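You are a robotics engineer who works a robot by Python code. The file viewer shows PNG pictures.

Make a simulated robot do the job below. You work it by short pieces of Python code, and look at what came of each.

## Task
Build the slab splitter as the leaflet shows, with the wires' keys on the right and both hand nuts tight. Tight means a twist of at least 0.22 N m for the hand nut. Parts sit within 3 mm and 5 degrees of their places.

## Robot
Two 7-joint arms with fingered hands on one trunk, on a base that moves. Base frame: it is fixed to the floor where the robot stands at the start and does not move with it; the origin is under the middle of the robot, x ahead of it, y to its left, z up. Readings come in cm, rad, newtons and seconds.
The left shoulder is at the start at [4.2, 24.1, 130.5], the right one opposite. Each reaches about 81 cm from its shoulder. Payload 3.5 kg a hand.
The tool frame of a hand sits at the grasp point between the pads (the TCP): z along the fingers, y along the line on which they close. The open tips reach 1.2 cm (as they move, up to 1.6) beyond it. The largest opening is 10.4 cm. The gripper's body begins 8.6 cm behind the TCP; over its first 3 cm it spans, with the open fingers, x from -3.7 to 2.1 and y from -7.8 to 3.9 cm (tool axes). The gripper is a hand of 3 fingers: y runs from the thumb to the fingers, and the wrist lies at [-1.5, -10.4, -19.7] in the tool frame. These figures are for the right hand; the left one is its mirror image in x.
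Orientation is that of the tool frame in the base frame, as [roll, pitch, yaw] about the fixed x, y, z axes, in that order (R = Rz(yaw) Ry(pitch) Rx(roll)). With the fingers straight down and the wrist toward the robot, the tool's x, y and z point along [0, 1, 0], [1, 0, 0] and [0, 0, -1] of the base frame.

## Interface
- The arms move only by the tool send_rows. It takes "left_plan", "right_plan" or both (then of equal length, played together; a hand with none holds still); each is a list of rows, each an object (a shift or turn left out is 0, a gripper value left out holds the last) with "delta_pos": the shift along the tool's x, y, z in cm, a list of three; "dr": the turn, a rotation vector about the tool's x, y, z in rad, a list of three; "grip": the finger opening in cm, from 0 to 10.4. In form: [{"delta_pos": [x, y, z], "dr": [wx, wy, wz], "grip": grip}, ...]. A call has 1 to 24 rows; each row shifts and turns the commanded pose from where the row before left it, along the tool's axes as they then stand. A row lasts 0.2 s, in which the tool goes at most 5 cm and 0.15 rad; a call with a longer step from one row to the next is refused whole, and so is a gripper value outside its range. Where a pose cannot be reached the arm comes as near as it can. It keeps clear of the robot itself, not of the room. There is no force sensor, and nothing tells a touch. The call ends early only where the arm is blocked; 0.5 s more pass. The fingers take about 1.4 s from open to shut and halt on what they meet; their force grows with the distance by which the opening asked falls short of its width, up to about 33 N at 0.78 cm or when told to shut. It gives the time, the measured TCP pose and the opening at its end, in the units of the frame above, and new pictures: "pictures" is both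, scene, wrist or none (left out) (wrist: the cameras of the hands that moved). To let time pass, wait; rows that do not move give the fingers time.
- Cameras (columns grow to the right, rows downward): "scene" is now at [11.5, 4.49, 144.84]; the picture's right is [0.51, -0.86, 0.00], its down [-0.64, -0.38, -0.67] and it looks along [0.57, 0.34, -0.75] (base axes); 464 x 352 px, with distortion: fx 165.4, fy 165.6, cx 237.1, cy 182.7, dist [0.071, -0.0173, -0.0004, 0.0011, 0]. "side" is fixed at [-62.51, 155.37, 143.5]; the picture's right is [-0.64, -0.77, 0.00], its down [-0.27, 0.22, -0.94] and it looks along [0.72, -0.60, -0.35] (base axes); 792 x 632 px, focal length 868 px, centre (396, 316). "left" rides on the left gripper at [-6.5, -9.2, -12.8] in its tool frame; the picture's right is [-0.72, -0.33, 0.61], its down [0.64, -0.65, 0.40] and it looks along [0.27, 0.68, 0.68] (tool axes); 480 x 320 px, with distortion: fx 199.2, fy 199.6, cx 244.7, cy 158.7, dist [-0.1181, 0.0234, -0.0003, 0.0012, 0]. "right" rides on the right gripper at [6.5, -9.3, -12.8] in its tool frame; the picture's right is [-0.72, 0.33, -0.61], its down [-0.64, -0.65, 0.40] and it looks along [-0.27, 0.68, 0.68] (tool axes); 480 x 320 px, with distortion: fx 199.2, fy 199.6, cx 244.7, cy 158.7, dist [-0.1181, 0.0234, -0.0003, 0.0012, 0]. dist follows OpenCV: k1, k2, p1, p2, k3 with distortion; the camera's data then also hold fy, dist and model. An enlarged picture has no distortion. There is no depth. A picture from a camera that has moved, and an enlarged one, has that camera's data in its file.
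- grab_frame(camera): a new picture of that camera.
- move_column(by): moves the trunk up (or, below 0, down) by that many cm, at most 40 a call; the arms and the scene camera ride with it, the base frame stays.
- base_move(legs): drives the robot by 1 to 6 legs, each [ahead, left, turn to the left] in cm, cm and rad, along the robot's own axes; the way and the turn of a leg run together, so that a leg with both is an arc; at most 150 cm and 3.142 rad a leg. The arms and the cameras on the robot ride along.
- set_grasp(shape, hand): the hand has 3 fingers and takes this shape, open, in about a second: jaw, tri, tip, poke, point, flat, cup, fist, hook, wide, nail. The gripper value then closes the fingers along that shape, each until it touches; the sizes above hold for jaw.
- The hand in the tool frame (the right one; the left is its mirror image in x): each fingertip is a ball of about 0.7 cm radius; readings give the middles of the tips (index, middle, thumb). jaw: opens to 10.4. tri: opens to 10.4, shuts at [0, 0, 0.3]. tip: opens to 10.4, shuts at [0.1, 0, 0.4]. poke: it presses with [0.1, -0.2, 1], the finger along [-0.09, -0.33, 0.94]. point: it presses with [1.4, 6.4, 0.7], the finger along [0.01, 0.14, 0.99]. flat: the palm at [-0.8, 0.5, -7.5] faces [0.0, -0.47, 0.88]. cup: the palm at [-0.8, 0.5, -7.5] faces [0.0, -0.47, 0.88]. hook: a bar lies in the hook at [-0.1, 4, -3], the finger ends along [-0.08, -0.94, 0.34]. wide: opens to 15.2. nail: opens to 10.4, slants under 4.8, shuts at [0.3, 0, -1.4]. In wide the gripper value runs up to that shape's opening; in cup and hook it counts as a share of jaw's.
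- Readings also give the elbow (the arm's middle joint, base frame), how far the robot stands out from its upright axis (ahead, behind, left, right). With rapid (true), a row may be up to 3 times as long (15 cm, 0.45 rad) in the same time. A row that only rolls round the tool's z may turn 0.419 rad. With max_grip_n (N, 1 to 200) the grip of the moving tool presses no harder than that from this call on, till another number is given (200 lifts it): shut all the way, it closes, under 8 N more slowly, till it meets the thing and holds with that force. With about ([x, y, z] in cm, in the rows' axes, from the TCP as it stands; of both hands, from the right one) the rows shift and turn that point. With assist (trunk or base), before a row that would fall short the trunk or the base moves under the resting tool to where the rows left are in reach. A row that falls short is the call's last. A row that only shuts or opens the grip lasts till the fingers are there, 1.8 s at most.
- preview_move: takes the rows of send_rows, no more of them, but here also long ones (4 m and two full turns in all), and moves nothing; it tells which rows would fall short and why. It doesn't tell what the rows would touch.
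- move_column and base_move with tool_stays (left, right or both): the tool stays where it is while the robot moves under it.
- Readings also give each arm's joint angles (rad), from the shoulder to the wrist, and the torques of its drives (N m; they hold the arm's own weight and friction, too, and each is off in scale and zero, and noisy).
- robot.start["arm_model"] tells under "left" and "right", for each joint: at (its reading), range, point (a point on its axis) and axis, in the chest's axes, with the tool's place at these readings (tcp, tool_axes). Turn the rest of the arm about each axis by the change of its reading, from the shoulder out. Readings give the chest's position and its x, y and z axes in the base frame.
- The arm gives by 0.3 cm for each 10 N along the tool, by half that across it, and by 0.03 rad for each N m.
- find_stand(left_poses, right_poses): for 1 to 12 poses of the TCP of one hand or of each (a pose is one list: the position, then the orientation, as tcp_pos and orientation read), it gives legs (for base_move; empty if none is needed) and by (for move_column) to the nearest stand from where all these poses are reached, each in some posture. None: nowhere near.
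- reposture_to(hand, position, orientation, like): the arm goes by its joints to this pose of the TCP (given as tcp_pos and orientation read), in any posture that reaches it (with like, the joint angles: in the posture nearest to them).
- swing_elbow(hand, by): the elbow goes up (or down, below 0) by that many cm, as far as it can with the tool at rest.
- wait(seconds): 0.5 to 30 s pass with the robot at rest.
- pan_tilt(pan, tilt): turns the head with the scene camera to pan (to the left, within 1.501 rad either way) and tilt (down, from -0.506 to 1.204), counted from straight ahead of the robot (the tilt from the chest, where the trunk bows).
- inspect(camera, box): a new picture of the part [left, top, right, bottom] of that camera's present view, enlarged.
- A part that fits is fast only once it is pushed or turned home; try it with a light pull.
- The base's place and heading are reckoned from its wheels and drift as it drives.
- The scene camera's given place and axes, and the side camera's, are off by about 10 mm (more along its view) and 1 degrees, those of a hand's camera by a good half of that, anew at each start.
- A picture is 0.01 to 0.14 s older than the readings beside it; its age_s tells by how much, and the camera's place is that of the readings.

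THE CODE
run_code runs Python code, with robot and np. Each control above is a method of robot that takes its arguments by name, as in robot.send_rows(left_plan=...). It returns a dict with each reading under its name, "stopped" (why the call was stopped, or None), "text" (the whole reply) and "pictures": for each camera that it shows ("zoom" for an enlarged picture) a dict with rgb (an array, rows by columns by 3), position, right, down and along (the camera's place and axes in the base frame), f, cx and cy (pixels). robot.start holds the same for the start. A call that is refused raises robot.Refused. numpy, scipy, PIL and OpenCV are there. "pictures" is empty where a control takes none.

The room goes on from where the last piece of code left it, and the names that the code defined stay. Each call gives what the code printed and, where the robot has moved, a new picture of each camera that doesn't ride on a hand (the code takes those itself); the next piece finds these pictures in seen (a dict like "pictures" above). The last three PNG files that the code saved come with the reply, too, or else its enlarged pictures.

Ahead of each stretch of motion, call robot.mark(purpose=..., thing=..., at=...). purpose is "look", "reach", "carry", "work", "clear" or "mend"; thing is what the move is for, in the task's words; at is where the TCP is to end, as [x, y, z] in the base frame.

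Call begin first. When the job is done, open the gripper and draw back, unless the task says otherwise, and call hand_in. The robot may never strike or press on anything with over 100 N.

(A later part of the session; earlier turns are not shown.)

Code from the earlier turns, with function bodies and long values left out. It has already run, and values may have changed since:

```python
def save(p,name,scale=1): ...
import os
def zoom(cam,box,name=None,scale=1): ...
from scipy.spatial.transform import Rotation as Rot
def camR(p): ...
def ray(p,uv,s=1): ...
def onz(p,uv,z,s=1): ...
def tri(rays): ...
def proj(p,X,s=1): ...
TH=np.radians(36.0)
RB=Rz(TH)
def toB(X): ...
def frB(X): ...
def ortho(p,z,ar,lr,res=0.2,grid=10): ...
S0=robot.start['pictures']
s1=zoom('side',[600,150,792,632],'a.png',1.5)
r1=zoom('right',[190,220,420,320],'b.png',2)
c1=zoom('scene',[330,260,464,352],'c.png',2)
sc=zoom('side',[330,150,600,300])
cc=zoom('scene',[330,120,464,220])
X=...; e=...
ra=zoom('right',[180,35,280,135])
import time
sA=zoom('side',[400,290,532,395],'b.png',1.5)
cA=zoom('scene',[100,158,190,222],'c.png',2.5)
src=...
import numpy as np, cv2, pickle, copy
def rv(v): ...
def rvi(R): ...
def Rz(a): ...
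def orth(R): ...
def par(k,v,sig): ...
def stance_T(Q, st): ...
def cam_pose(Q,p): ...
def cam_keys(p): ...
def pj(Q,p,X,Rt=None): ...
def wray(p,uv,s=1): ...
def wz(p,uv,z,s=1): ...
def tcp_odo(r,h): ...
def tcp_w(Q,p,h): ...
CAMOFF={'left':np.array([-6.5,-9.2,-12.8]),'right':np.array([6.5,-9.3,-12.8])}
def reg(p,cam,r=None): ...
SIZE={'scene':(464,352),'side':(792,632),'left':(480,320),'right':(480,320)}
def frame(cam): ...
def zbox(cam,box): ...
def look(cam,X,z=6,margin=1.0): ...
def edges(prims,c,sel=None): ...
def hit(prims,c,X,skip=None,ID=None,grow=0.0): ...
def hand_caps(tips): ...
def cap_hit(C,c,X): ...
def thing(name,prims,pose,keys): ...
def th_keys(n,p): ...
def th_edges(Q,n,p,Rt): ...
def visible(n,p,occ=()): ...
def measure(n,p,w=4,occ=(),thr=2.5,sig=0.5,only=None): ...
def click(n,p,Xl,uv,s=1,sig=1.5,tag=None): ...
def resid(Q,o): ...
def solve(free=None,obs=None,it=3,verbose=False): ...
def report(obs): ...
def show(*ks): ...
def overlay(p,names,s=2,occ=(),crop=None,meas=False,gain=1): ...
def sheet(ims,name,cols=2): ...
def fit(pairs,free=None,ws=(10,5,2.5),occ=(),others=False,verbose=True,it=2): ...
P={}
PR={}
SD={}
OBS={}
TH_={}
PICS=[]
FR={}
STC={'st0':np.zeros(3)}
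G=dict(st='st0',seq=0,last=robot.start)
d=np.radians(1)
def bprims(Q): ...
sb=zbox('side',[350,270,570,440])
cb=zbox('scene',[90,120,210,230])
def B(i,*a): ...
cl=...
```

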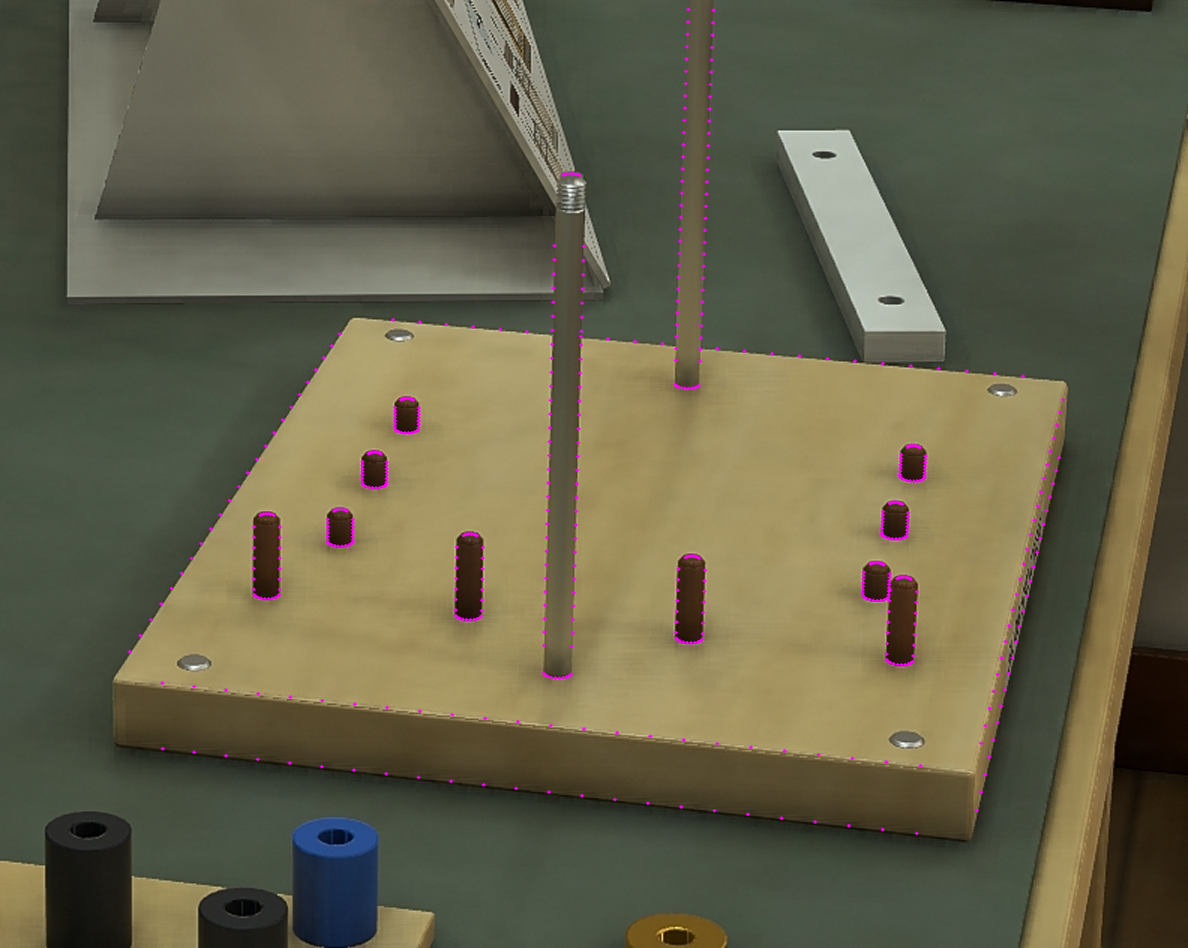

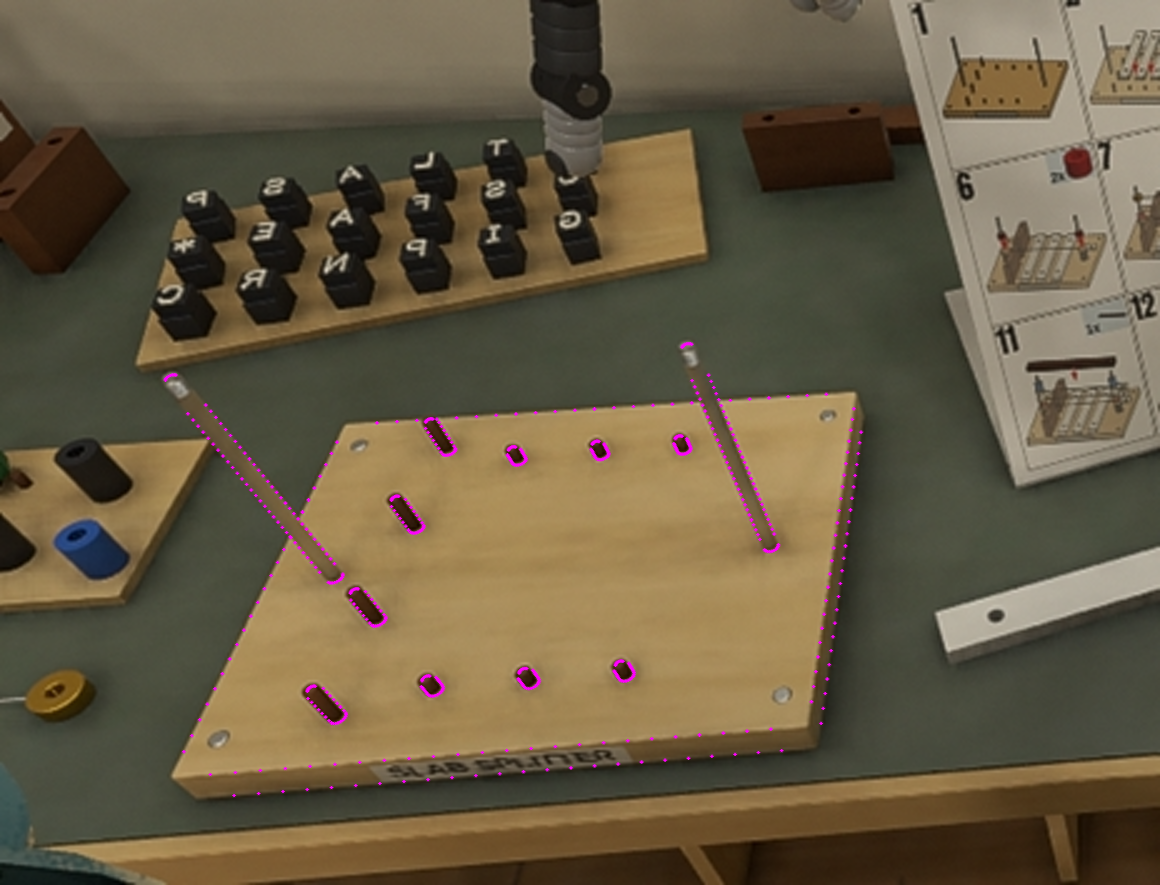

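```python
def flat(name,prims,skeys,v,z=lambda Q:Q['tab'][0],zk=['tab']):
    par(name,v,[3,3,.3])
    thing(name,prims,lambda Q,p,n=name:(Rz(Q[n][2]),np.array([Q[n][0],Q[n][1],z(Q)])),[name]+list(zk)+list(skeys))
# runner: half length, half width, height, hole r ; holes at the pegs' spacing
par('rs',[11.2,1.35,1.1,.42],.5)
def rprims(Q):
    hl,hw,h,r=Q['rs']; x=Q['bs'][8]
    return [('box',-hl,hl,-hw,hw,0,h,'tbsL'),('cir',x,0,h,r),('cir',-x,0,h,r)]
flat('R1',rprims,['rs','bs'],[58.3,3,np.radians(-74)])
flat('R2',rprims,['rs','bs'],[53,-85.5,np.radians(-81.6)])
flat('R3',rprims,['rs','bs'],[72.5,-97,0])
H=lambda s:(lambda Q:np.array([s*Q['bs'][8],0,Q['rs'][2]]))
sc=zbox('side',[330,150,600,300]); cc=zbox('scene',[330,120,464,220])
click('R1',sb,H(1),(824,154),1.5);click('R1',sb,H(-1),(891,300),1.5);click('R1',cb,H(-1),(995,615),2.5)
click('R1',frame('left'),H(1),(697,297),2,1);click('R1',frame('left'),H(-1),(696,431),2,1)
click('R1',frame('right'),H(1),(220,227),2,1);click('R1',frame('right'),H(-1),(60,226),2,1)
for n,s,a,b in [('R2',-1,(1061,465),(594,642)),('R2',1,(1039,408),(850,584)),('R3',-1,(885,388),(763,437))]:
    click(n,sc,H(s),a,1.5);click(n,cc,H(s),b,2.5)
click('R3',sc,H(1),(652,375),1.5)
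click('board',frame('left'),B(lambda b,p:[-b[3],-b[4],0]),(708,547),2,1);click('board',frame('left'),B(lambda b,p:[b[3],-b[4],0]),(545,465),2,1)
solve(it=4); show('side','scene','left','right','tab','board','R1','R2','R3')
def W(n,X,p=None):
    R,t=TH_[n]['pose'](P,p or frame('scene')); return np.array(X,float)@R.T+t
pairs=[('board',sb),('board',cb)]
for X in ([5,6,2],[-5,6,2],[5,-6,2],[-5,-6,2],[0,11.7,12],[0,-11.7,12]): pairs.append(('board',look('side',W('board',X))))
for X in ([0,7,4],[0,-7,4]): pairs.append(('board',look('scene',W('board',X))))
for X in ([7,-6,0],[-7,-6,0]): pairs.append(('board',look('left',W('board',X),4)))
for c in('side','scene','left','right'): pairs.append(('R1',look(c,W('R1',[[-12,0,0],[12,0,0]]),6,1.1)))
for c in('side','scene'):
    for n in('R2','R3'): pairs.append((n,look(c,W(n,[0,0,0]))))
pairs[-1][1]['mask']=[(0,0,464,180)]
sheet([overlay(p,[n],1) for n,p in pairs[8:14]],'a.png',3)
sheet([overlay(p,[n],1) for n,p in pairs[14:]],'b.png',3)
```

```text
side [-0.147  0.56  -0.023  0.012  0.001 -0.003 -0.   ] +- [0.931 0.646 1.276 0.002 0.005 0.003 0.002]
scene [-0.015  0.049 -0.843 -0.006  0.004 -0.004  0.   ] +- [0.618 0.637 0.723 0.006 0.005 0.005 0.002]
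left [-0.032 -0.079  0.265 -0.    -0.002 -0.002  0.   ] +- [0.485 0.488 0.634 0.009 0.009 0.008 0.002]
right [-0.099 -0.024 -0.348  0.001 -0.003  0.    -0.   ] +- [0.526 0.5   0.685 0.009 0.009 0.009 0.002]
tab [85.17] +- [0.655]
board [61.833 31.136  0.002] +- [0.545 0.538 0.006]
R1 [58.767 -0.809 -1.294] +- [0.566 0.52  0.008]
R2 [ 52.228 -85.246  -1.424] +- [0.843 1.034 0.011]
R3 [ 72.114 -97.182   0.007] +- [0.941 1.163 0.047]
at 0 s; pictures: none, as the robot has not moved
```

```python
print(len(pairs),len(PICS)); print([(f,round(time.time()-os.path.getmtime(f))) for f in os.listdir('.')]); print(len(os.listdir('pics')))
sheet([overlay(p,[n],1) for n,p in pairs[8:14]],'a.png',3)
sheet([overlay(p,[n],1) for n,p in pairs[14:]],'b.png',3)
```

```text
20 26
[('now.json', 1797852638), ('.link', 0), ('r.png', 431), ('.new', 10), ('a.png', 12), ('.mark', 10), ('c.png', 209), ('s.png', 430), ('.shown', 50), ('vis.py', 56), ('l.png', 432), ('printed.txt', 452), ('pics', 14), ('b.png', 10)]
124
at 0 s; pictures: none, as the robot has not moved
```

View /workdir/runs/start0/b.png

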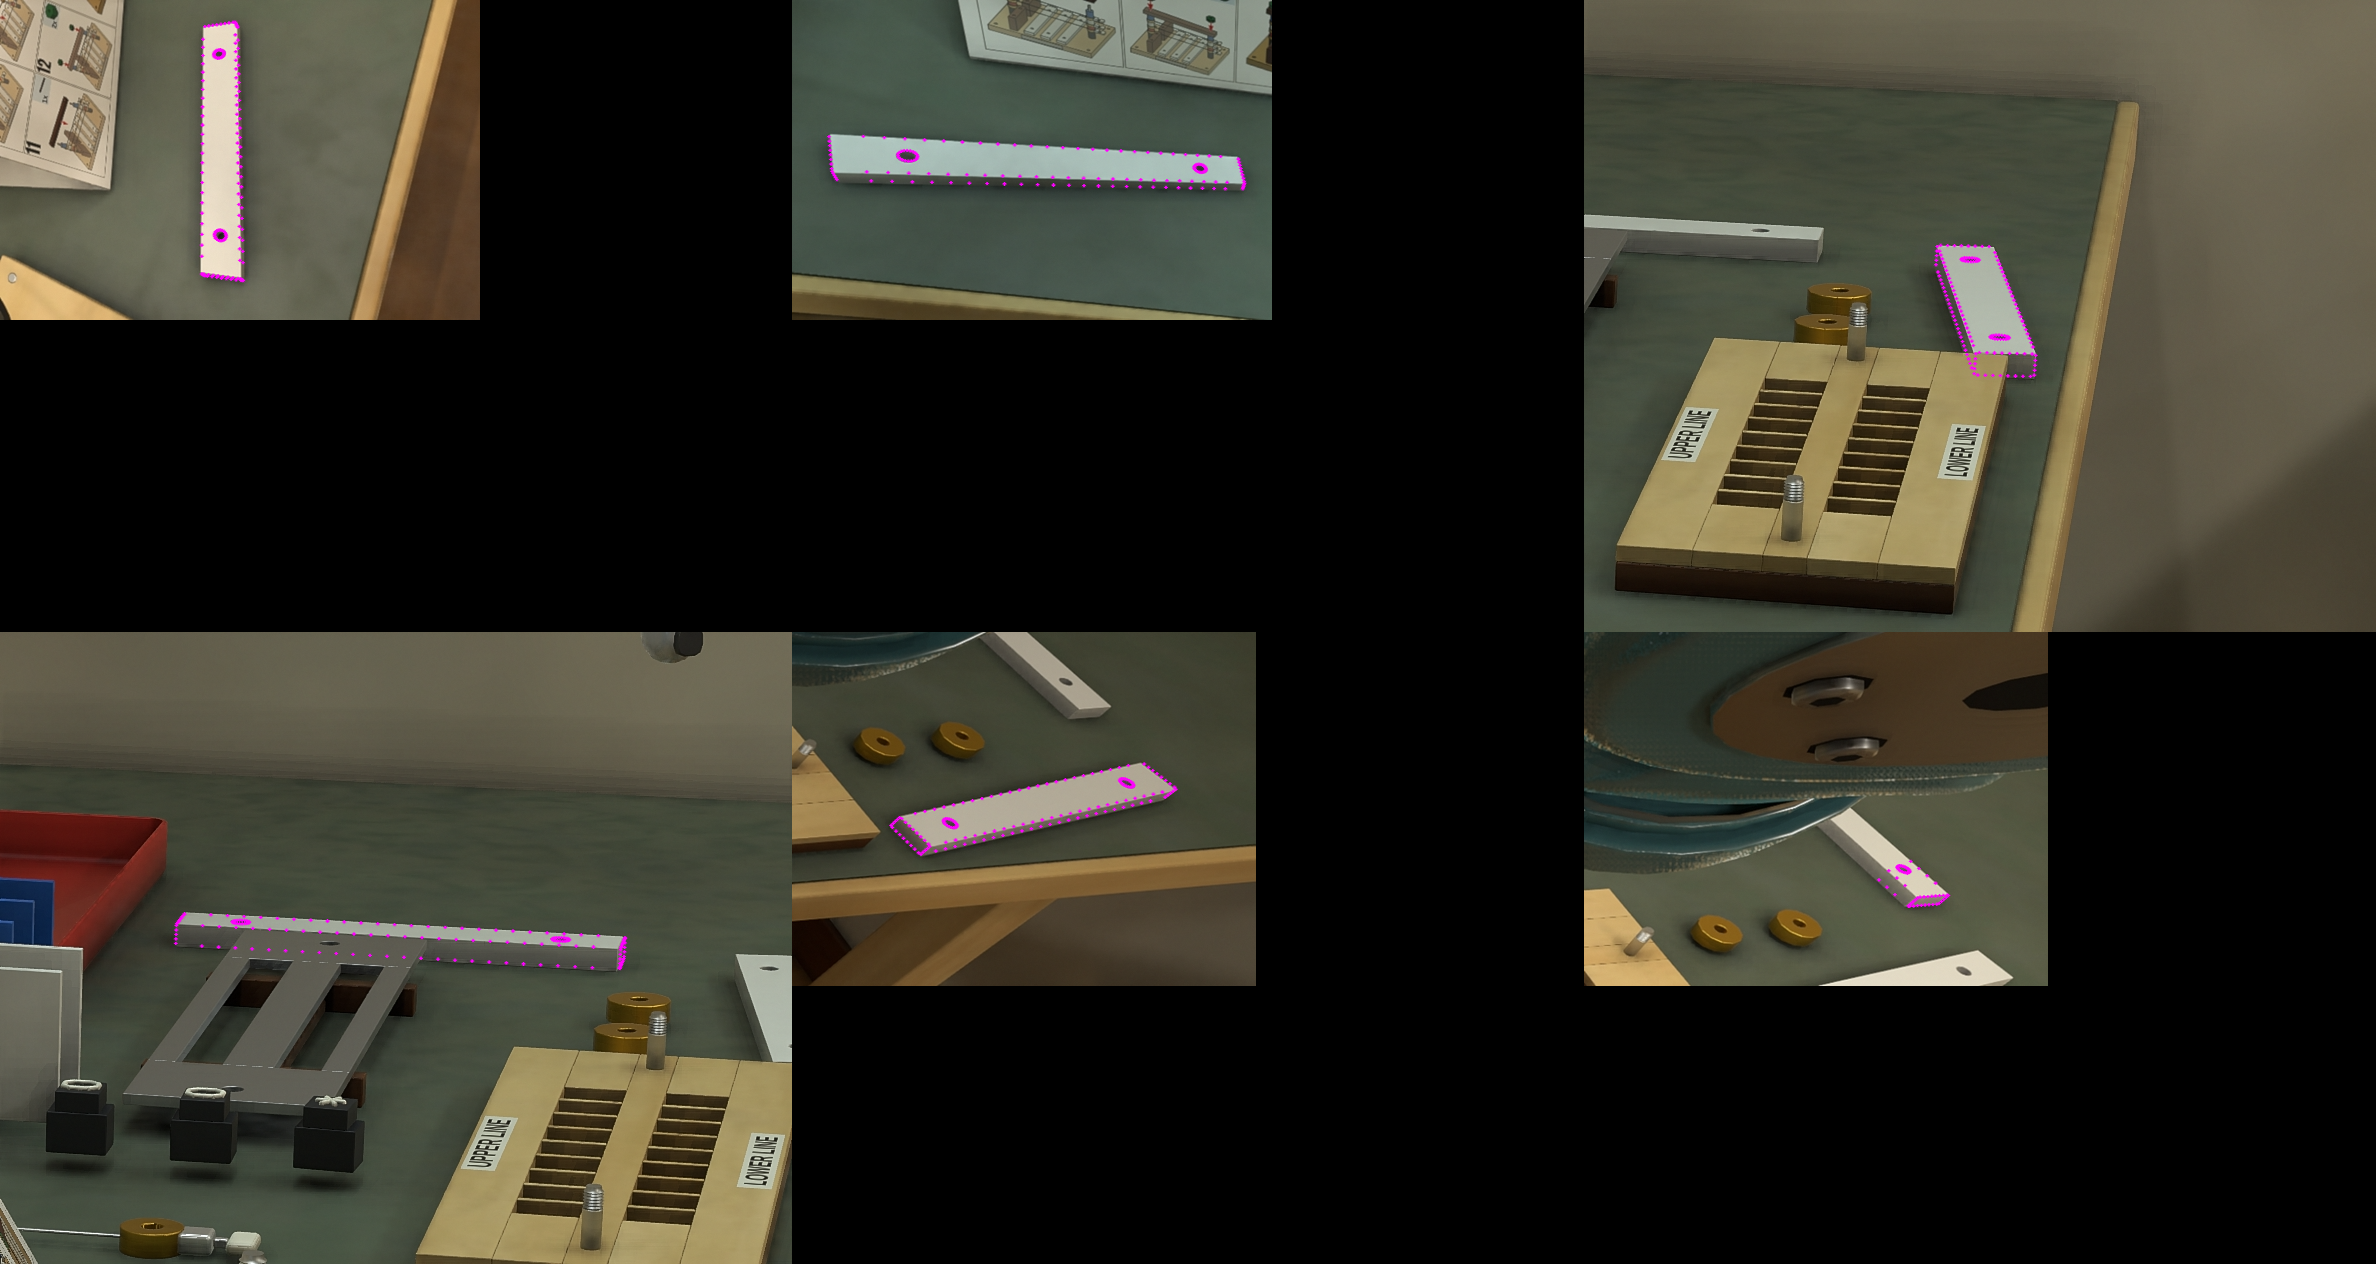

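```python
t0=time.time()
for k in [k for k in OBS if len(k)==3]: OBS[k]['sig']=4
fit(pairs,ws=(5,2.5),others=True,verbose=False); print(time.time()-t0)
show('side','scene','left','right','tab','board','bs','bp','rs','R1','R2','R3')
sa=zbox('side',[270,400,510,590]); ca=zbox('scene',[0,110,130,230]); sf=zbox('side',[200,210,400,370]); ra=zbox('right',[180,35,280,135]); cw=zbox('scene',[255,120,335,185])
sp_pts={'K1':((477,106),(609,488)),'K2':((619,177),(512,550)),'B1':((703,112),(608,563)),'B2':((279,543),(217,532)),'Wh1':((523,312),(435,555)),'Wh2':((208,469),(324,498)),
'Rd1':((255,374),(436,493)),'Rd2':((413,613),(196,590)),'N1':((363,269),(499,496)),'N2':((404,399),(365,539))}
SPX={}
for k,(a,b) in sp_pts.items():
    X,e=tri([wray(sa,a,1.5),wray(ca,b,2.5)]); SPX[k]=X; print(k,X,e,X[2]-P['tab'][0])
X,e=tri([wray(sa,(1015,204),1.5),wray(ca,(586,710),2.5)]);print('W1',X,e); zr=X[2]; print(wz(sa,(854,665),zr,1.5),wz(sa,(820,765),zr,1.5))
print('W2',tri([wray(ra,(362,459),2),wray(cw,(456,466),2),wray(sc,(586,598),1.5)]),wz(ra,(337,190),zr,2),wz(cw,(322,192),zr,2),wz(sf,(1016,219),zr,1.5))
print('W3',wz(ra,(395,138),zr,2),wz(ra,(350,122),zr-.4,2))
for a,b in [((399,598),(767,117)),((458,536),(854,110))]: 
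    X,e=tri([wray(sf,a,1.5),wray(cb,b,2.5)]);print('F1',X,e)
print('F2',wz(ca,(542,242),X[2],2.5),wz(ca,(586,195),X[2],2.5))
print('bar',wz(sf,(242,693),P['tab'][0]+1.2,1.5),wz(sf,(509,470),P['tab'][0]+1.2,1.5),wz(sf,(264,766),P['tab'][0],1.5),wz(sf,(174,759),P['tab'][0],1.5))
print('panel',wz(sf,(568,559),P['tab'][0],1.5),wz(sf,(616,562),P['tab'][0],1.5),wz(sf,(891,311),P['tab'][0],1.5))
print('wall',wz(sf,(0,805),P['tab'][0],1.5),wz(sf,(550,375),P['tab'][0],1.5))
```

```text
19.543648719787598
side [-0.126  0.54  -0.281  0.012  0.002 -0.003  0.001] +- [0.841 0.533 1.189 0.    0.005 0.002 0.001]
scene [-0.192  0.315 -0.777 -0.006  0.006 -0.004  0.   ] +- [0.477 0.444 0.549 0.002 0.004 0.004 0.002]
left [-0.031 -0.212  0.269 -0.005  0.001 -0.005 -0.001] +- [0.433 0.417 0.512 0.004 0.005 0.004 0.002]
right [-0.146 -0.09  -0.34  -0.004 -0.003 -0.001  0.   ] +- [0.458 0.474 0.565 0.006 0.008 0.006 0.002]
tab [85.038] +- [0.578]
board [61.647 31.102  0.   ] +- [0.489 0.475 0.005]
bs [12.113 15.146  2.125 10.141 13.668 11.647 14.93   0.399  8.11   1.044  0.392  2.561] +- [0.091 0.114 0.02  0.113 0.178 0.087 0.112 0.004 0.061 0.01  0.004 0.02 ]
bp [ 4.05  -0.715 -5.478  8.406  3.245  9.329  0.   ] +- [0.033 0.014 0.043 0.064 0.025 0.07  0.   ]
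rs [11.144  1.414  1.129  0.442] +- [0.084 0.011 0.014 0.007]
R1 [58.548 -0.848 -1.295] +- [0.497 0.451 0.005]
R2 [ 51.931 -85.1    -1.426] +- [0.715 0.84  0.005]
R3 [ 71.849 -97.137  -0.001] +- [0.806 0.922 0.007]
K1 [70.796 58.991 88.876] [0.07, 0.07] 3.838030785511009
K2 [65.96  62.121 88.916] [0.01, 0.01] 3.8782196959751047
B1 [64.904 56.685 88.366] [0.0, 0.0] 3.3277811575920566
B2 [69.473 80.734 88.392] [0.05, 0.05] 3.3543394529718
Wh1 [67.106 67.788 87.726] [0.0, 0.0] 2.6876995541152837
Wh2 [72.513 77.079 87.754] [0.05, 0.05] 2.7164484287623054
Rd1 [73.181 71.455 87.06 ] [0.02, 0.02] 2.0219964469117713
Rd2 [66.169 80.851 87.072] [0.0, 0.0] 2.03349808903171
N1 [71.818 66.61  87.717] [0.0, 0.0] 2.6788926604512966
N2 [68.851 72.685 87.689] [0.0, 0.0] 2.6506602728766495
W1 [56.166 55.358 85.932] [0.01, 0.01]
[56.169 78.7   85.932] [56.148 82.714 85.932]
W2 (array([ 74.475, -39.73 ,  85.98 ]), [0.04, 0.03, 0.03]) [ 98.164 -40.14   85.932] [ 97.917 -39.6    85.932] [ 97.744 -39.691  85.932]
W3 [107.225 -45.816  85.932] [106.929 -42.183  85.532]
F1 [99.552 24.059 90.55 ] [0.01, 0.01]
F1 [100.021  17.94   90.504] [0.0, 0.0]
F2 [94.977 73.548 90.504] [100.892  73.315  90.504]
bar [105.731  22.372  86.238] [105.764  -1.155  86.238] [103.814  25.242  85.038] [106.762  25.389  85.038]
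panel [101.58    4.246  85.038] [99.865  4.128 85.038] [ 99.709 -28.     85.038]
wall [110.257  30.294  85.038] [109.868 -16.187  85.038]
at 0 s; pictures: 060_zoom.png, 061_zoom.png, 062_zoom.png
```

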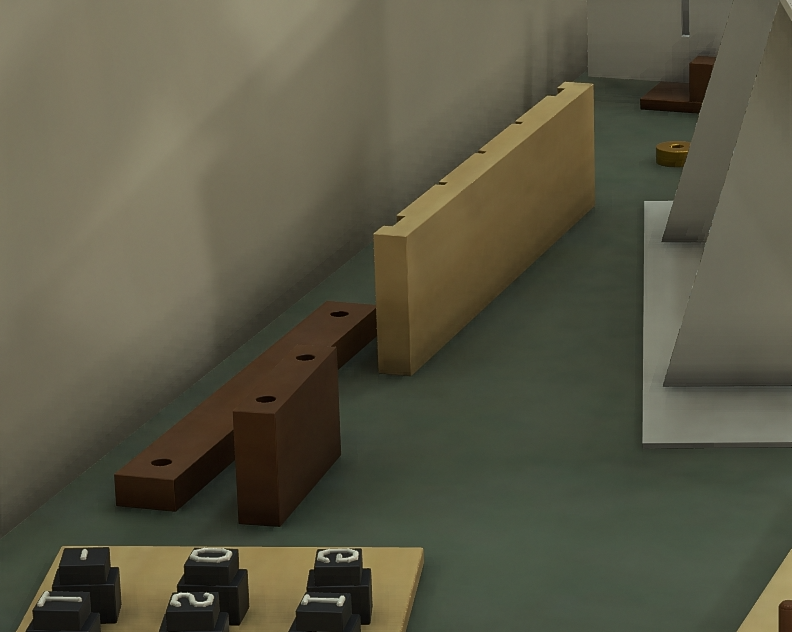

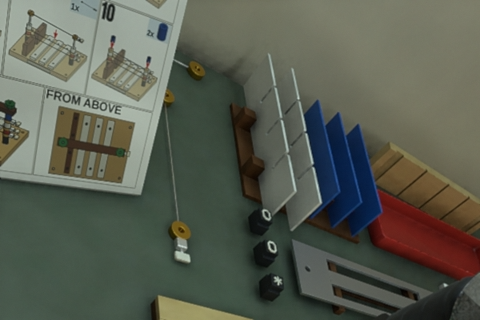

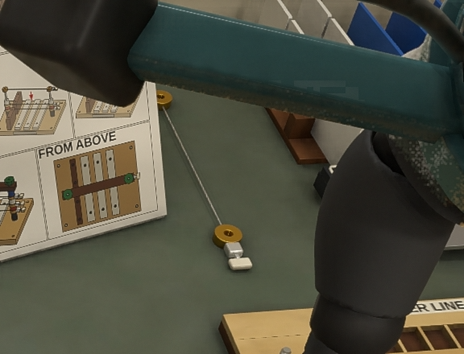

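```python
par('rack',[.55],.3)
par('ss',[1.07,.44,3.3,2.8,2.15,1.5],.3) # r, hole r, heights K,B,Wh,Rd
def sprims(i): return lambda Q:[('cyl',0,0,0,Q['ss'][i],Q['ss'][0],'tbs'),('cir',0,0,Q['ss'][i],Q['ss'][1])]
for n,X in SPX.items():
    if n[0]=='N': continue
    i={'K':2,'B':3,'W':4,'R':5}[n[0]]
    flat(n,sprims(i),['ss'],[X[0],X[1],0],lambda Q:Q['tab'][0]+Q['rack'][0],['tab','rack']); PR[n][1][2]=0
par('ns',[1.8,2.15,1.0,.42,.9],.3) # corner r, top, underside of the grip, hole r, boss r
def nprims(Q):
    r,h,u,hr,br=Q['ns']; return [('prism',0,0,u,h,r,8,'tbs'),('cir',0,0,h,hr),('cyl',0,0,0,u,br,'b')]
for n in('N1','N2'): flat(n,nprims,['ns'],[SPX[n][0],SPX[n][1],0],lambda Q:Q['tab'][0]+Q['rack'][0],['tab','rack'])
# wire: x from the plain ring to the keyed ring; ring r, ring h, hole r, wire r
par('ws',[1.32,.9,.45,.06],.3)
def wprims(Q):
    r,h,hr,wr=Q['ws']; x=Q['bs'][5]
    return [('cyl',-x,0,0,h,r,'tbs'),('cir',-x,0,h,hr),('cyl',x,0,0,h,r,'tbs'),('cir',x,0,h,hr),('rod',(-x+r+.5,0,h/2),(x-r-.5,0,h/2),wr),('box',x+r-.1,x+r+1.5,-.7,.7,0,h+.05,''),('box',x+r+1.5,x+4.6,-1.1,1.1,0.1,h,'')]
flat('W1',wprims,['ws','bs'],[56.17,67.03,np.pi/2]);flat('W2',wprims,['ws','bs'],[86.15,-39.7,np.pi]);flat('W3',wprims,['ws','bs'],[107,-34.2,np.pi/2])
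par('fs',[4.6,.9,5.5,.44],.5)
def fprims(Q):
    hl,hw,h,r=Q['fs']; x=(Q['bp'][5]-Q['bp'][4])/2
    return [('box',-hl,hl,-hw,hw,0,h,'tbsL'),('cir',x,0,h,r),('cir',-x,0,h,r)]
flat('F1',fprims,['fs','bp'],[99.79,21,np.arctan2(-6.12,.47)]);flat('F2',fprims,['fs','bp'],[97.93,73.43,-.04])
par('ts',[13.6,1.45,1.6,.45],.5)
def tprims(Q):
    hl,hw,h,r=Q['ts']; x=Q['bs'][5]
    return [('box',-hl,hl,-hw,hw,0,h,'tbsL'),('cir',x,0,h,r),('cir',-x,0,h,r)]
flat('T',tprims,['ts','bs'],[105.4,11.8,-np.pi/2])
L=lambda f:(lambda Q:np.array(f(Q),float))
click('T',sf,L(lambda Q:[-Q['bs'][5],0,Q['ts'][2]]),(242,693),1.5);click('T',sf,L(lambda Q:[Q['bs'][5],0,Q['ts'][2]]),(509,470),1.5)
click('T',sf,L(lambda Q:[-Q['ts'][0],-Q['ts'][1],0]),(264,766),1.5);click('T',sf,L(lambda Q:[-Q['ts'][0],Q['ts'][1],0]),(174,759),1.5);click('T',sf,L(lambda Q:[-Q['ts'][0],Q['ts'][1],Q['ts'][2]]),(172,713),1.5)
click('F1',sf,L(lambda Q:[-Q['fs'][0],-Q['fs'][1],0]),(419,790),1.5);click('F1',sf,L(lambda Q:[-Q['fs'][0],Q['fs'][1],Q['fs'][2]]),(350,617),1.5);click('F1',sf,L(lambda Q:[Q['fs'][0],-Q['fs'][1],0]),(512,681),1.5)
click('F1',sf,L(lambda Q:[-3.04,0,Q['fs'][2]]),(399,598),1.5);click('F1',cb,L(lambda Q:[-3.04,0,Q['fs'][2]]),(767,117),2.5)
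solve(['T','ts','F1','fs'])
for k in [k for k in OBS if len(k)==3]: OBS[k]['sig']=4
occ=list(SPX)+['F1','T']
s1=look('side',[68,62,87]);s2=look('side',[69,76,87]);c1=look('scene',[69,68,87]);s3=look('side',[56,57,86]);s4=look('side',[56,77,86]);c2=look('scene',[97,73,87]);c3=look('scene',[100,21,87]);s5=look('side',[102,15,87])
prs=[(n,p) for n in SPX for p in(s1,s2,c1)]+[('W1',s3),('W1',s4),('F2',c2),('F1',c3),('F1',s5),('T',s5)]
fr=list(SPX)+['W1','F1','F2','T','ts','fs','ws','ss','ns','rack']
fit(prs,fr,ws=(8,5,3,2),occ=occ,verbose=False)
show(*fr)
sheet([overlay(s1,list(SPX),1,occ),overlay(s2,list(SPX),1,occ),overlay(s4,['W1'],1),overlay(s5,['T','F1'],1,occ)],'a.png')
```

```text
K1 [70.823 59.139  0.   ] +- [0.006 0.011 0.   ]
K2 [65.954 62.252  0.   ] +- [0.004 0.009 0.   ]
B1 [64.882 56.741  0.   ] +- [0.006 0.01  0.   ]
B2 [69.445 80.746  0.   ] +- [0.005 0.008 0.   ]
Wh1 [67.099 67.813  0.   ] +- [0.004 0.008 0.   ]
Wh2 [72.461 77.119  0.   ] +- [0.005 0.008 0.   ]
Rd1 [73.165 71.561  0.   ] +- [0.004 0.008 0.   ]
Rd2 [66.132 80.939  0.   ] +- [0.005 0.008 0.   ]
N1 [71.81  66.655 -0.024] +- [0.005 0.01  0.01 ]
N2 [68.813 72.76  -0.068] +- [0.005 0.009 0.01 ]
W1 [56.116 67.253  1.571] +- [0.004 0.018 0.   ]
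F1 [99.786 21.01  -1.496] +- [0.01  0.019 0.002]
F2 [97.923 73.389 -0.027] +- [0.03  0.021 0.006]
T [105.298  11.681  -1.57 ] +- [0.016 0.04  0.001]
ts [13.681  1.497  1.581  0.481] +- [0.028 0.009 0.015 0.013]
fs [4.866 1.014 5.481 0.44 ] +- [0.019 0.008 0.009 0.011]
ws [1.307 1.    0.444 0.057] +- [0.004 0.012 0.007 0.004]
ss [1.109 0.453 3.241 2.632 2.021 1.406] +- [0.002 0.003 0.006 0.006 0.006 0.006]
ns [1.805 2.022 0.818 0.433 0.897] +- [0.004 0.007 0.009 0.004 0.01 ]
rack [0.681] +- [0.004]
at 0 s; pictures: a.png
```

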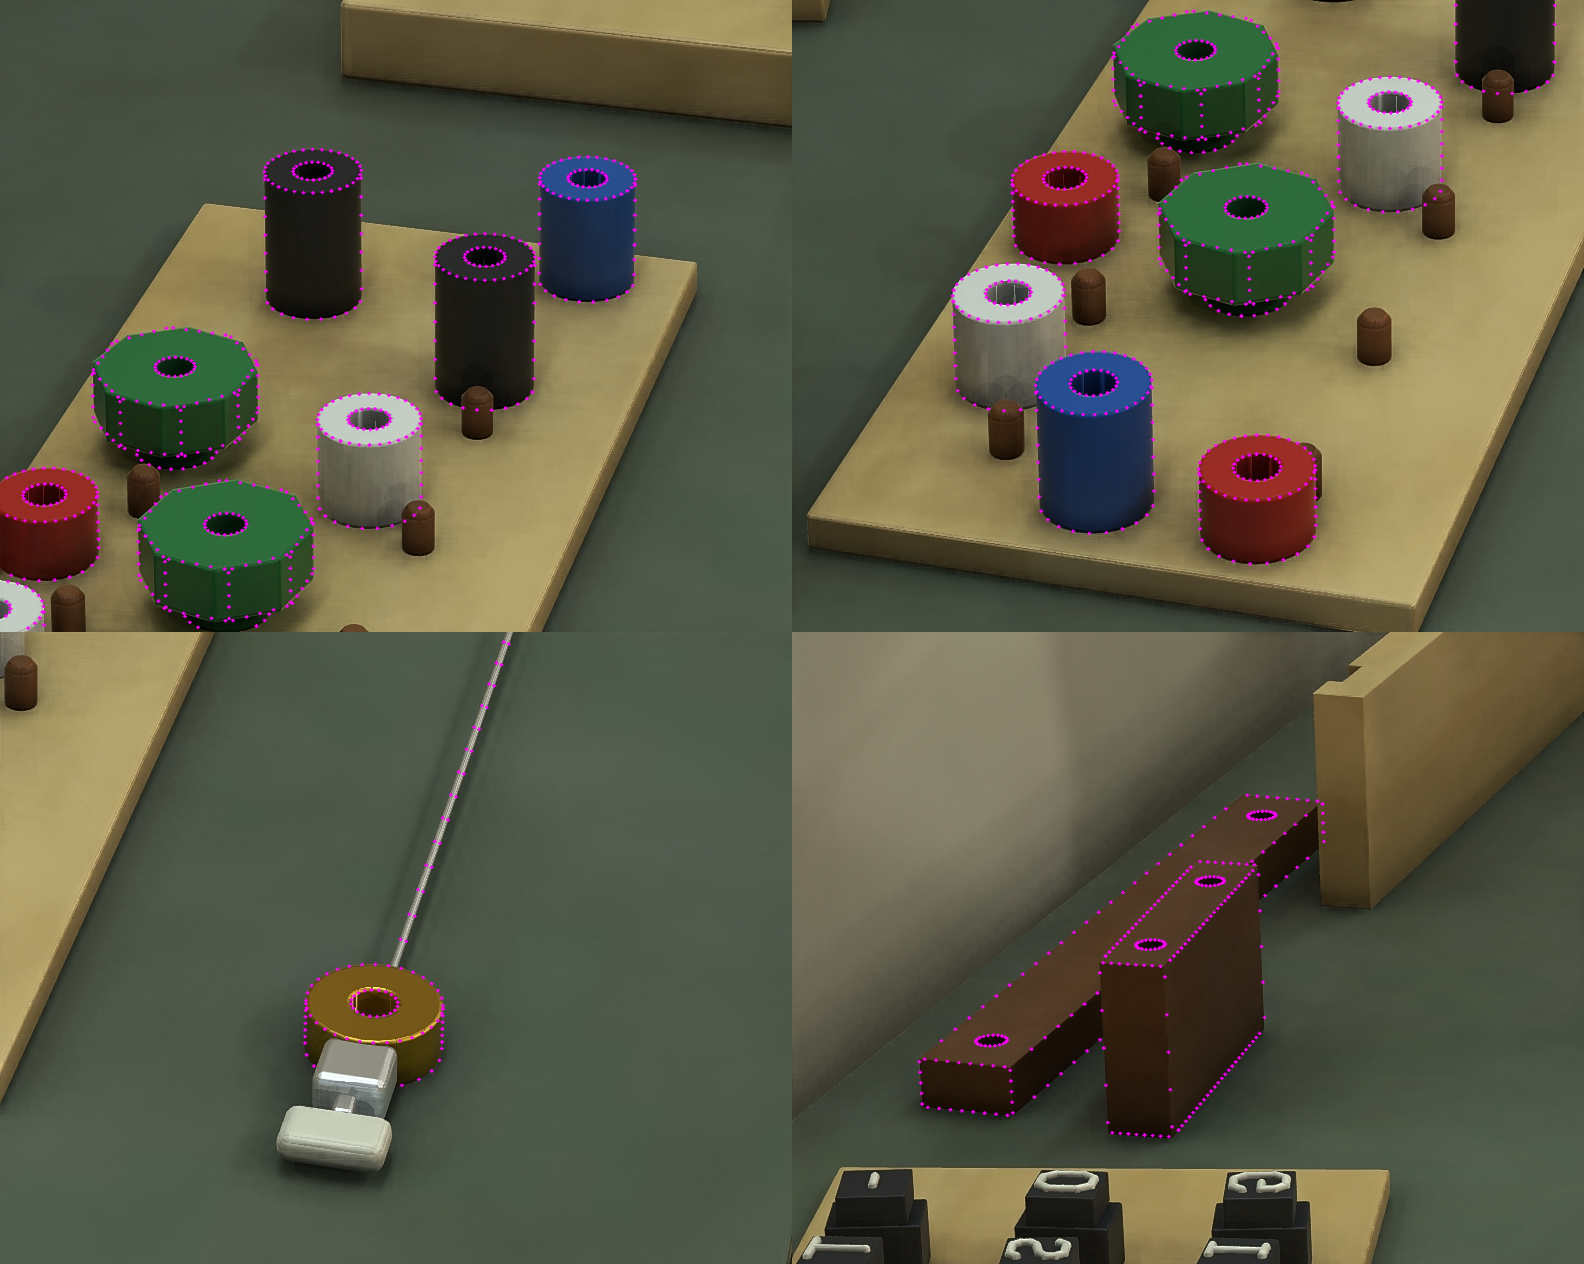

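```python
src2=r'''
AM=robot.start['arm_model']
def arm_fk(h,q,full=False):
    m=AM[h]; R=np.eye(3);t=np.zeros(3); pts=[];axs=[]
    for i in range(7):
        a=np.array(m['axis'][i]);a=a/np.linalg.norm(a); p=np.array(m['point'][i]); pts.append(R@p+t);axs.append(R@a)
        Ri=rv(a*(q[i]-m['at'][i])); t=t+R@(p-Ri@p); R=R@Ri
    Rt=R@orth(np.array(m['tool_axes']).T); tt=R@np.array(m['tcp'])+t
    return (Rt,tt,np.array(pts),np.array(axs)) if full else (Rt,tt)
def arm_ik(h,R,t,q0,n=60,mid=0.0):
    lo,hi=np.array(AM[h]['range']).T; q=np.array(q0,float)
    for _ in range(n):
        Rt,tt,p,a=arm_fk(h,q,True); e=np.r_[(t-tt)/30,cv2.Rodrigues(R@Rt.T)[0].ravel()]
        J=np.vstack([np.cross(a,tt-p).T/30,a.T]); 
        if np.linalg.norm(e)<1e-4 and not mid: break
        Ji=J.T@np.linalg.inv(J@J.T+1e-3*np.eye(6)); dq=Ji@e
        if mid: x=(q-(lo+hi)/2)/((hi-lo)/2); dq+=(np.eye(7)-Ji@J)@(-mid*x**5)
        q=np.clip(q+dq/max(1,np.abs(dq).max()/.3),lo+.02,hi-.02)
    Rt,tt=arm_fk(h,q); return q,np.linalg.norm(t-tt)+30*np.linalg.norm(cv2.Rodrigues(R@Rt.T)[0])
def Rd(yaw,lean=0,tilt=0):
    # fingers down; tool y (thumb to fingers) points along yaw (deg, bench axes); lean: wrist lower; tilt about y
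    a=np.radians(yaw); y=np.array([np.cos(a),np.sin(a),0]); z=np.array([0,0,-1.]); R=np.c_[np.cross(y,z),y,z]
    return R@rv([-np.radians(lean),0,0])@rv([0,np.radians(tilt),0])
def w2o(R,t):
    Rs,ts=stance_T(P,G['st']); return Rs.T@R,Rs.T@(np.array(t,float)-ts)
def pose6(R,t):
    R,t=w2o(R,t); return [float(v) for v in np.r_[frB(t),Rot.from_matrix(RB@R).as_euler('xyz')]]
def chest_w(r=None):
    r=r or G['last']; Rs,ts=stance_T(P,G['st']); return Rs@RB.T@orth(np.array(r['chest axes']).T),Rs@toB(np.array(r['chest position']))+ts
def base_w(r=None):
    r=r or G['last']; Rs,ts=stance_T(P,G['st']); x,y,h=r['robot x, y, heading']; b=Rs@toB([x,y,0])+ts; return np.array([b[0],b[1],h-TH+P[G['st']][2]])
'''
open('kin.py','w').write(src2); exec(src2)
print(Rd(0,20)); print(base_w(),chest_w())
def fs(l=None,r=None):
    kw={}
    if l: kw['left_poses']=[pose6(*x) for x in l]
    if r: kw['right_poses']=[pose6(*x) for x in r]
    o=robot.find_stand(**kw); return o['text']
print(fs(l=[(Rd(16),[58.5,-.8,86.2]),(Rd(-90),[61.6,25.6,88.3]),(Rd(-90),[61.6,25.6,105])]))
print(fs(r=[(Rd(90),[71.8,-97,86.2])]))
print(fs(l=[(Rd(8),[52,-85,86.2])]))
print(fs(l=[(Rd(8),[52,-85,86.2])],r=[(Rd(90),[71.8,-97,86.2])]))
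print(fs(r=[(Rd(0,20),[107,-42,86.2])]))
print(fs(l=[(Rd(0,15),[105.3,11.7,86.5])]))
print(fs(l=[(Rd(-90),[98,73.4,89])]))
```

```text
[[ 0.     0.94   0.342]
 [ 1.     0.     0.   ]
 [ 0.     0.342 -0.94 ]]
[-0.029  0.182 -0.633] (array([[ 0.807,  0.588,  0.05 ],
       [-0.587,  0.809, -0.036],
       [-0.062,  0.   ,  0.998]]), array([  1.705,  -1.362, 130.59 ]))
legs: [[7.5, 7.5, 0.0]]
by: 0.0
legs: [[67.5, -30.0, 0.0], [0.0, 0.0, 0.262]]
by: -10.0
legs: [[37.5, -37.5, 0.0], [0.0, 0.0, -0.262]]
by: -10.0
legs: None
by: None
legs: [[37.5, -7.5, 0.0], [0.0, 0.0, 1.047]]
by: -20.0
legs: [[22.5, 7.5, 0.0]]
by: -20.0
legs: [[0.0, 60.0, 0.0]]
by: -10.0
at 0 s; pictures: scene, side
```

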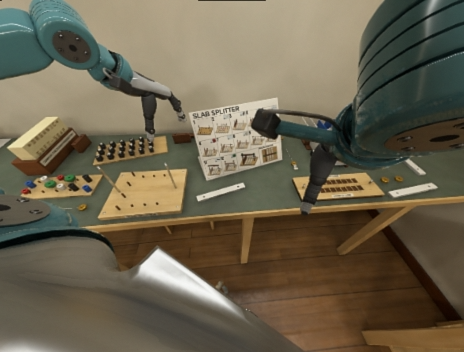

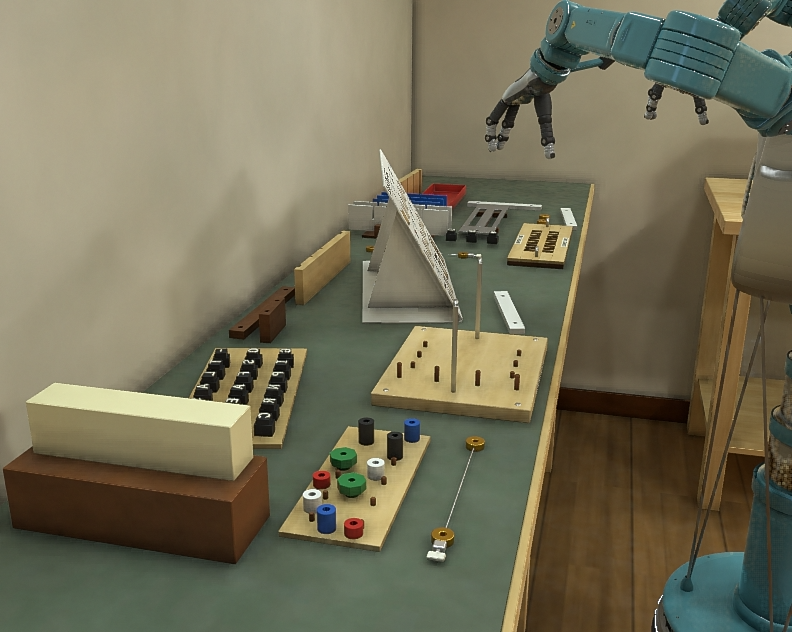

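```python
cl_=zbox('scene',[185,92,290,185]); h0=zbox('side',[470,0,670,170])
LF={}
for k,a,b in [('TL',(236,301),(46,77)),('TR',(221,143),(384,21)),('BL',(583,891),(112,338))]:
    LF[k],e=tri([wray(sc,a,1.5),wray(cl_,b)]); print(k,LF[k],e)
tz=P['tab'][0]
print('BR',wz(cl_,(405,257),tz+.3),'plate',wz(sc,(143,902),tz,1.5),wz(sc,(145,632),tz+.3,1.5),'gussets',wz(sc,(166,838),tz+.3,1.5),wz(sc,(165,677),tz+.3,1.5))
print('soap stand',wz(ca,(377,473),tz,2.5),wz(ca,(214,483),tz,2.5)); 
print('soap top',tri([wray(ca,(184,287),2.5),wray(frame('side'),(251,405))]),tri([wray(ca,(429,61),2.5),wray(frame('side'),(56,383))]),tri([wray(ca,(280,372),2.5),wray(frame('side'),(267,457))]))
print('letters',wz(ca,(665,408),tz,2.5),wz(cb,(708,258),tz,2.5),wz(cb,(690,130),tz+.6,2.5))
print('dividers',tri([wray(ra,(539,108),2),wray(sc,(81,385),1.5)]),tri([wray(ra,(591,384),2),wray(sc,(520,409),1.5)]),wz(ra,(461,213),tz+.6,2),wz(ra,(487,391),tz,2))
print('grey plate',wz(sc,(782,392),tz+1.8,1.5),wz(sc,(656,383),tz+1.8,1.5), tri([wray(sc,(567,500),1.5),wray(ra,(584,481),2)]))
def drawcaps(p,s,caps):
    im=cv2.resize(p['rgb'],None,fx=s,fy=s); Rc,tc=cam_pose(P,p)
    for a,b,r in caps:
        for u in np.linspace(0,1,4):
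            X=a+(b-a)*u; q=pj(P,p,X)[0]*s; cv2.circle(im,(int(q[0]),int(q[1])),int(r*p['f']*s/((X-tc)@Rc[:,2])),(255,255,0),1,cv2.LINE_AA)
    return im
R,t=tcp_w(P,h0,'left'); caps=[(R@a+t,R@b+t,r) for a,b,r in hand_caps(h0['tips']['left'])]+[(R@CAMOFF['left']+t,)*2+(2,)]
save(drawcaps(h0,1.5,caps),'a.png')
```

```text
TL [ 81.286  10.141 111.759] [0.0, 0.0]
TR [ 92.901 -30.621 111.676] [0.02, 0.02]
BL [66.471  6.058 85.404] [0.15, 0.15]
BR [ 78.072 -34.808  85.338] plate [85.316 11.067 85.038] [ 96.819 -29.054  85.338] gussets [86.437  3.389 85.338] [ 93.462 -21.201  85.338]
soap stand [77.559 78.867 85.038] [77.556 88.794 85.038]
soap top (array([78.629, 79.176, 99.551]), [0.15, 0.15]) (array([103.982,  79.425,  99.745]), [0.05, 0.05]) (array([77.656, 78.497, 93.1  ]), [0.44, 0.44])
letters [82.398 62.978 85.038] [90.737 28.349 85.038] [106.198  32.156  85.638]
dividers (array([108.119, -54.307,  93.069]), [0.15, 0.15]) (array([ 81.024, -53.913,  93.062]), [0.08, 0.08]) [102.936 -51.389  85.638] [ 85.772 -51.58   85.038]
grey plate [ 70.049 -90.807  86.838] [ 78.693 -91.389  86.838] (array([ 78.768, -57.829,  86.805]), [0.05, 0.05])
at 0 s; pictures: a.png
```

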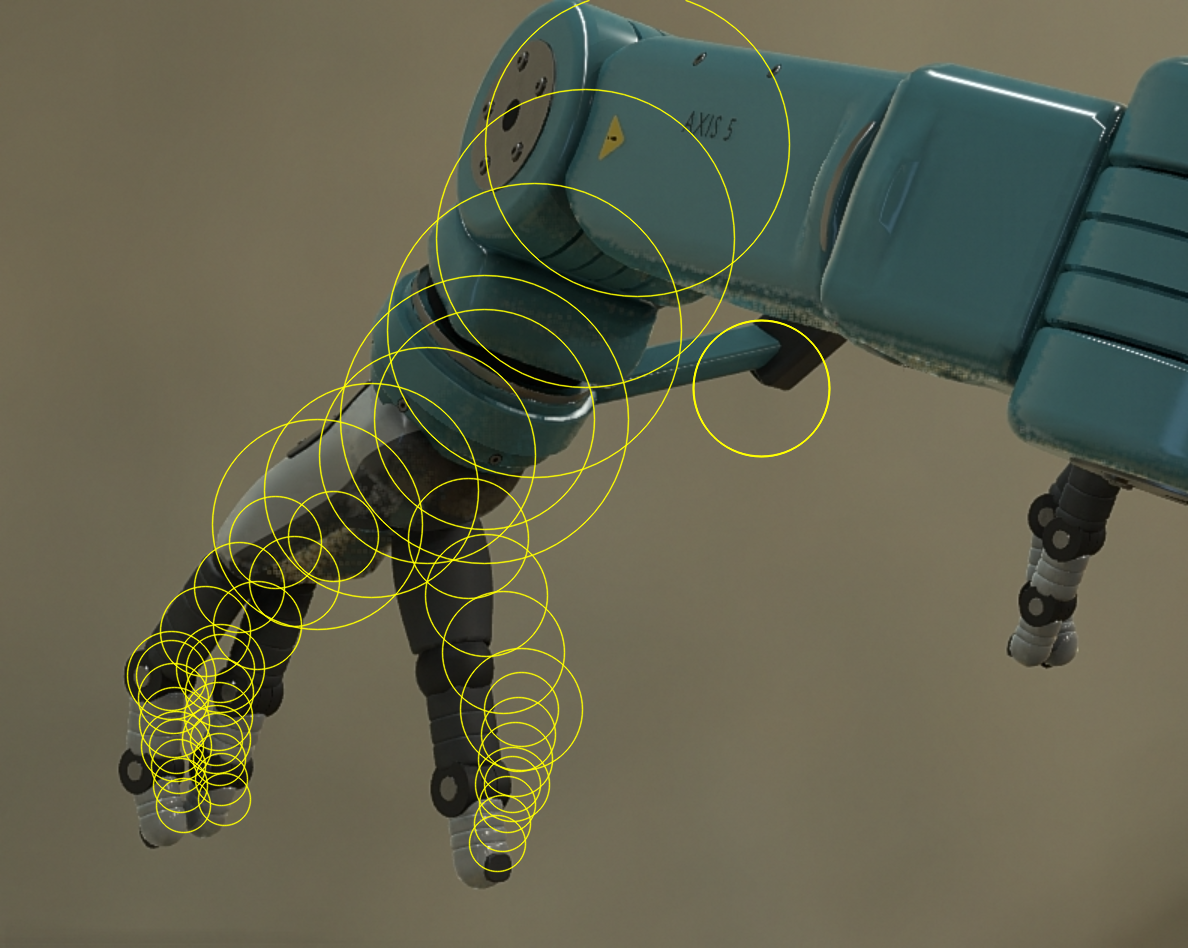

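```python
src=src.replace("        elif q[0]=='seg':","""        elif q[0]=='sph':
            _,m,r,d=q; v=c-m; L_=np.linalg.norm(v); v=v/L_; e1=d-(d@v)*v; e1=e1/np.linalg.norm(e1); e2=np.cross(v,e1); a=np.linspace(-1.6,1.6,22)[:,None]
            add(m+v*r*r/L_+r*np.sqrt(1-(r/L_)**2)*(e1*np.cos(a)+e2*np.sin(a)),-e1*np.sin(a)+e2*np.cos(a),i)
        elif q[0]=='seg':""")
src=src.replace("pr=TH_[n]['prims'](Q); c=(Rt[1]-t)@R","pr=TH_[n]['prims'](Q,p) if n[:4]=='tips' else TH_[n]['prims'](Q); c=(Rt[1]-t)@R")
src=src.replace("        R,t=tcp_w(P,p,h); V&=","        if n=='tips'+h: continue\n        R,t=tcp_w(P,p,h); V&=")
open('vis.py','w').write(src); exec(src)
par('tipr',[.72],.1)
for h in('left','right'):
    par('to'+h,np.zeros(9),.05)
    thing('tips'+h,lambda Q,p,h=h:[('sph',p['tips'][h][i]+Q['to'+h][3*i:3*i+3],Q['tipr'][0],np.array([0,0,1.])) for i in range(3)],lambda Q,p,h=h:tcp_w(Q,p,h),['tipr','to'+h]); TH_['tips'+h]['hand']=h
def tipsW(h,p=None):
    p=p or frame('scene'); R,t=tcp_w(P,p,h); return p['tips'][h]@R.T+t
tp=[]
tp.append(('tipsleft',look('side',tipsW('left'))));tp.append(('tipsright',look('side',tipsW('right'))))
for h in('left','right'):
    tp.append(('tips'+h,look(h,tipsW(h)[:2])));tp.append(('tips'+h,look(h,tipsW(h)[2])))
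tp.append(('tipsleft',look('scene',tipsW('left'))));tp.append(('tipsright',look('scene',tipsW('right')[2])))
sheet([overlay(p,[n],1) for n,p in tp[:2]],'a.png',2)
sheet([overlay(p,[n],1) for n,p in tp[2:]],'b.png',3)
```

```text
at 0 s; pictures: a.png, b.png
```

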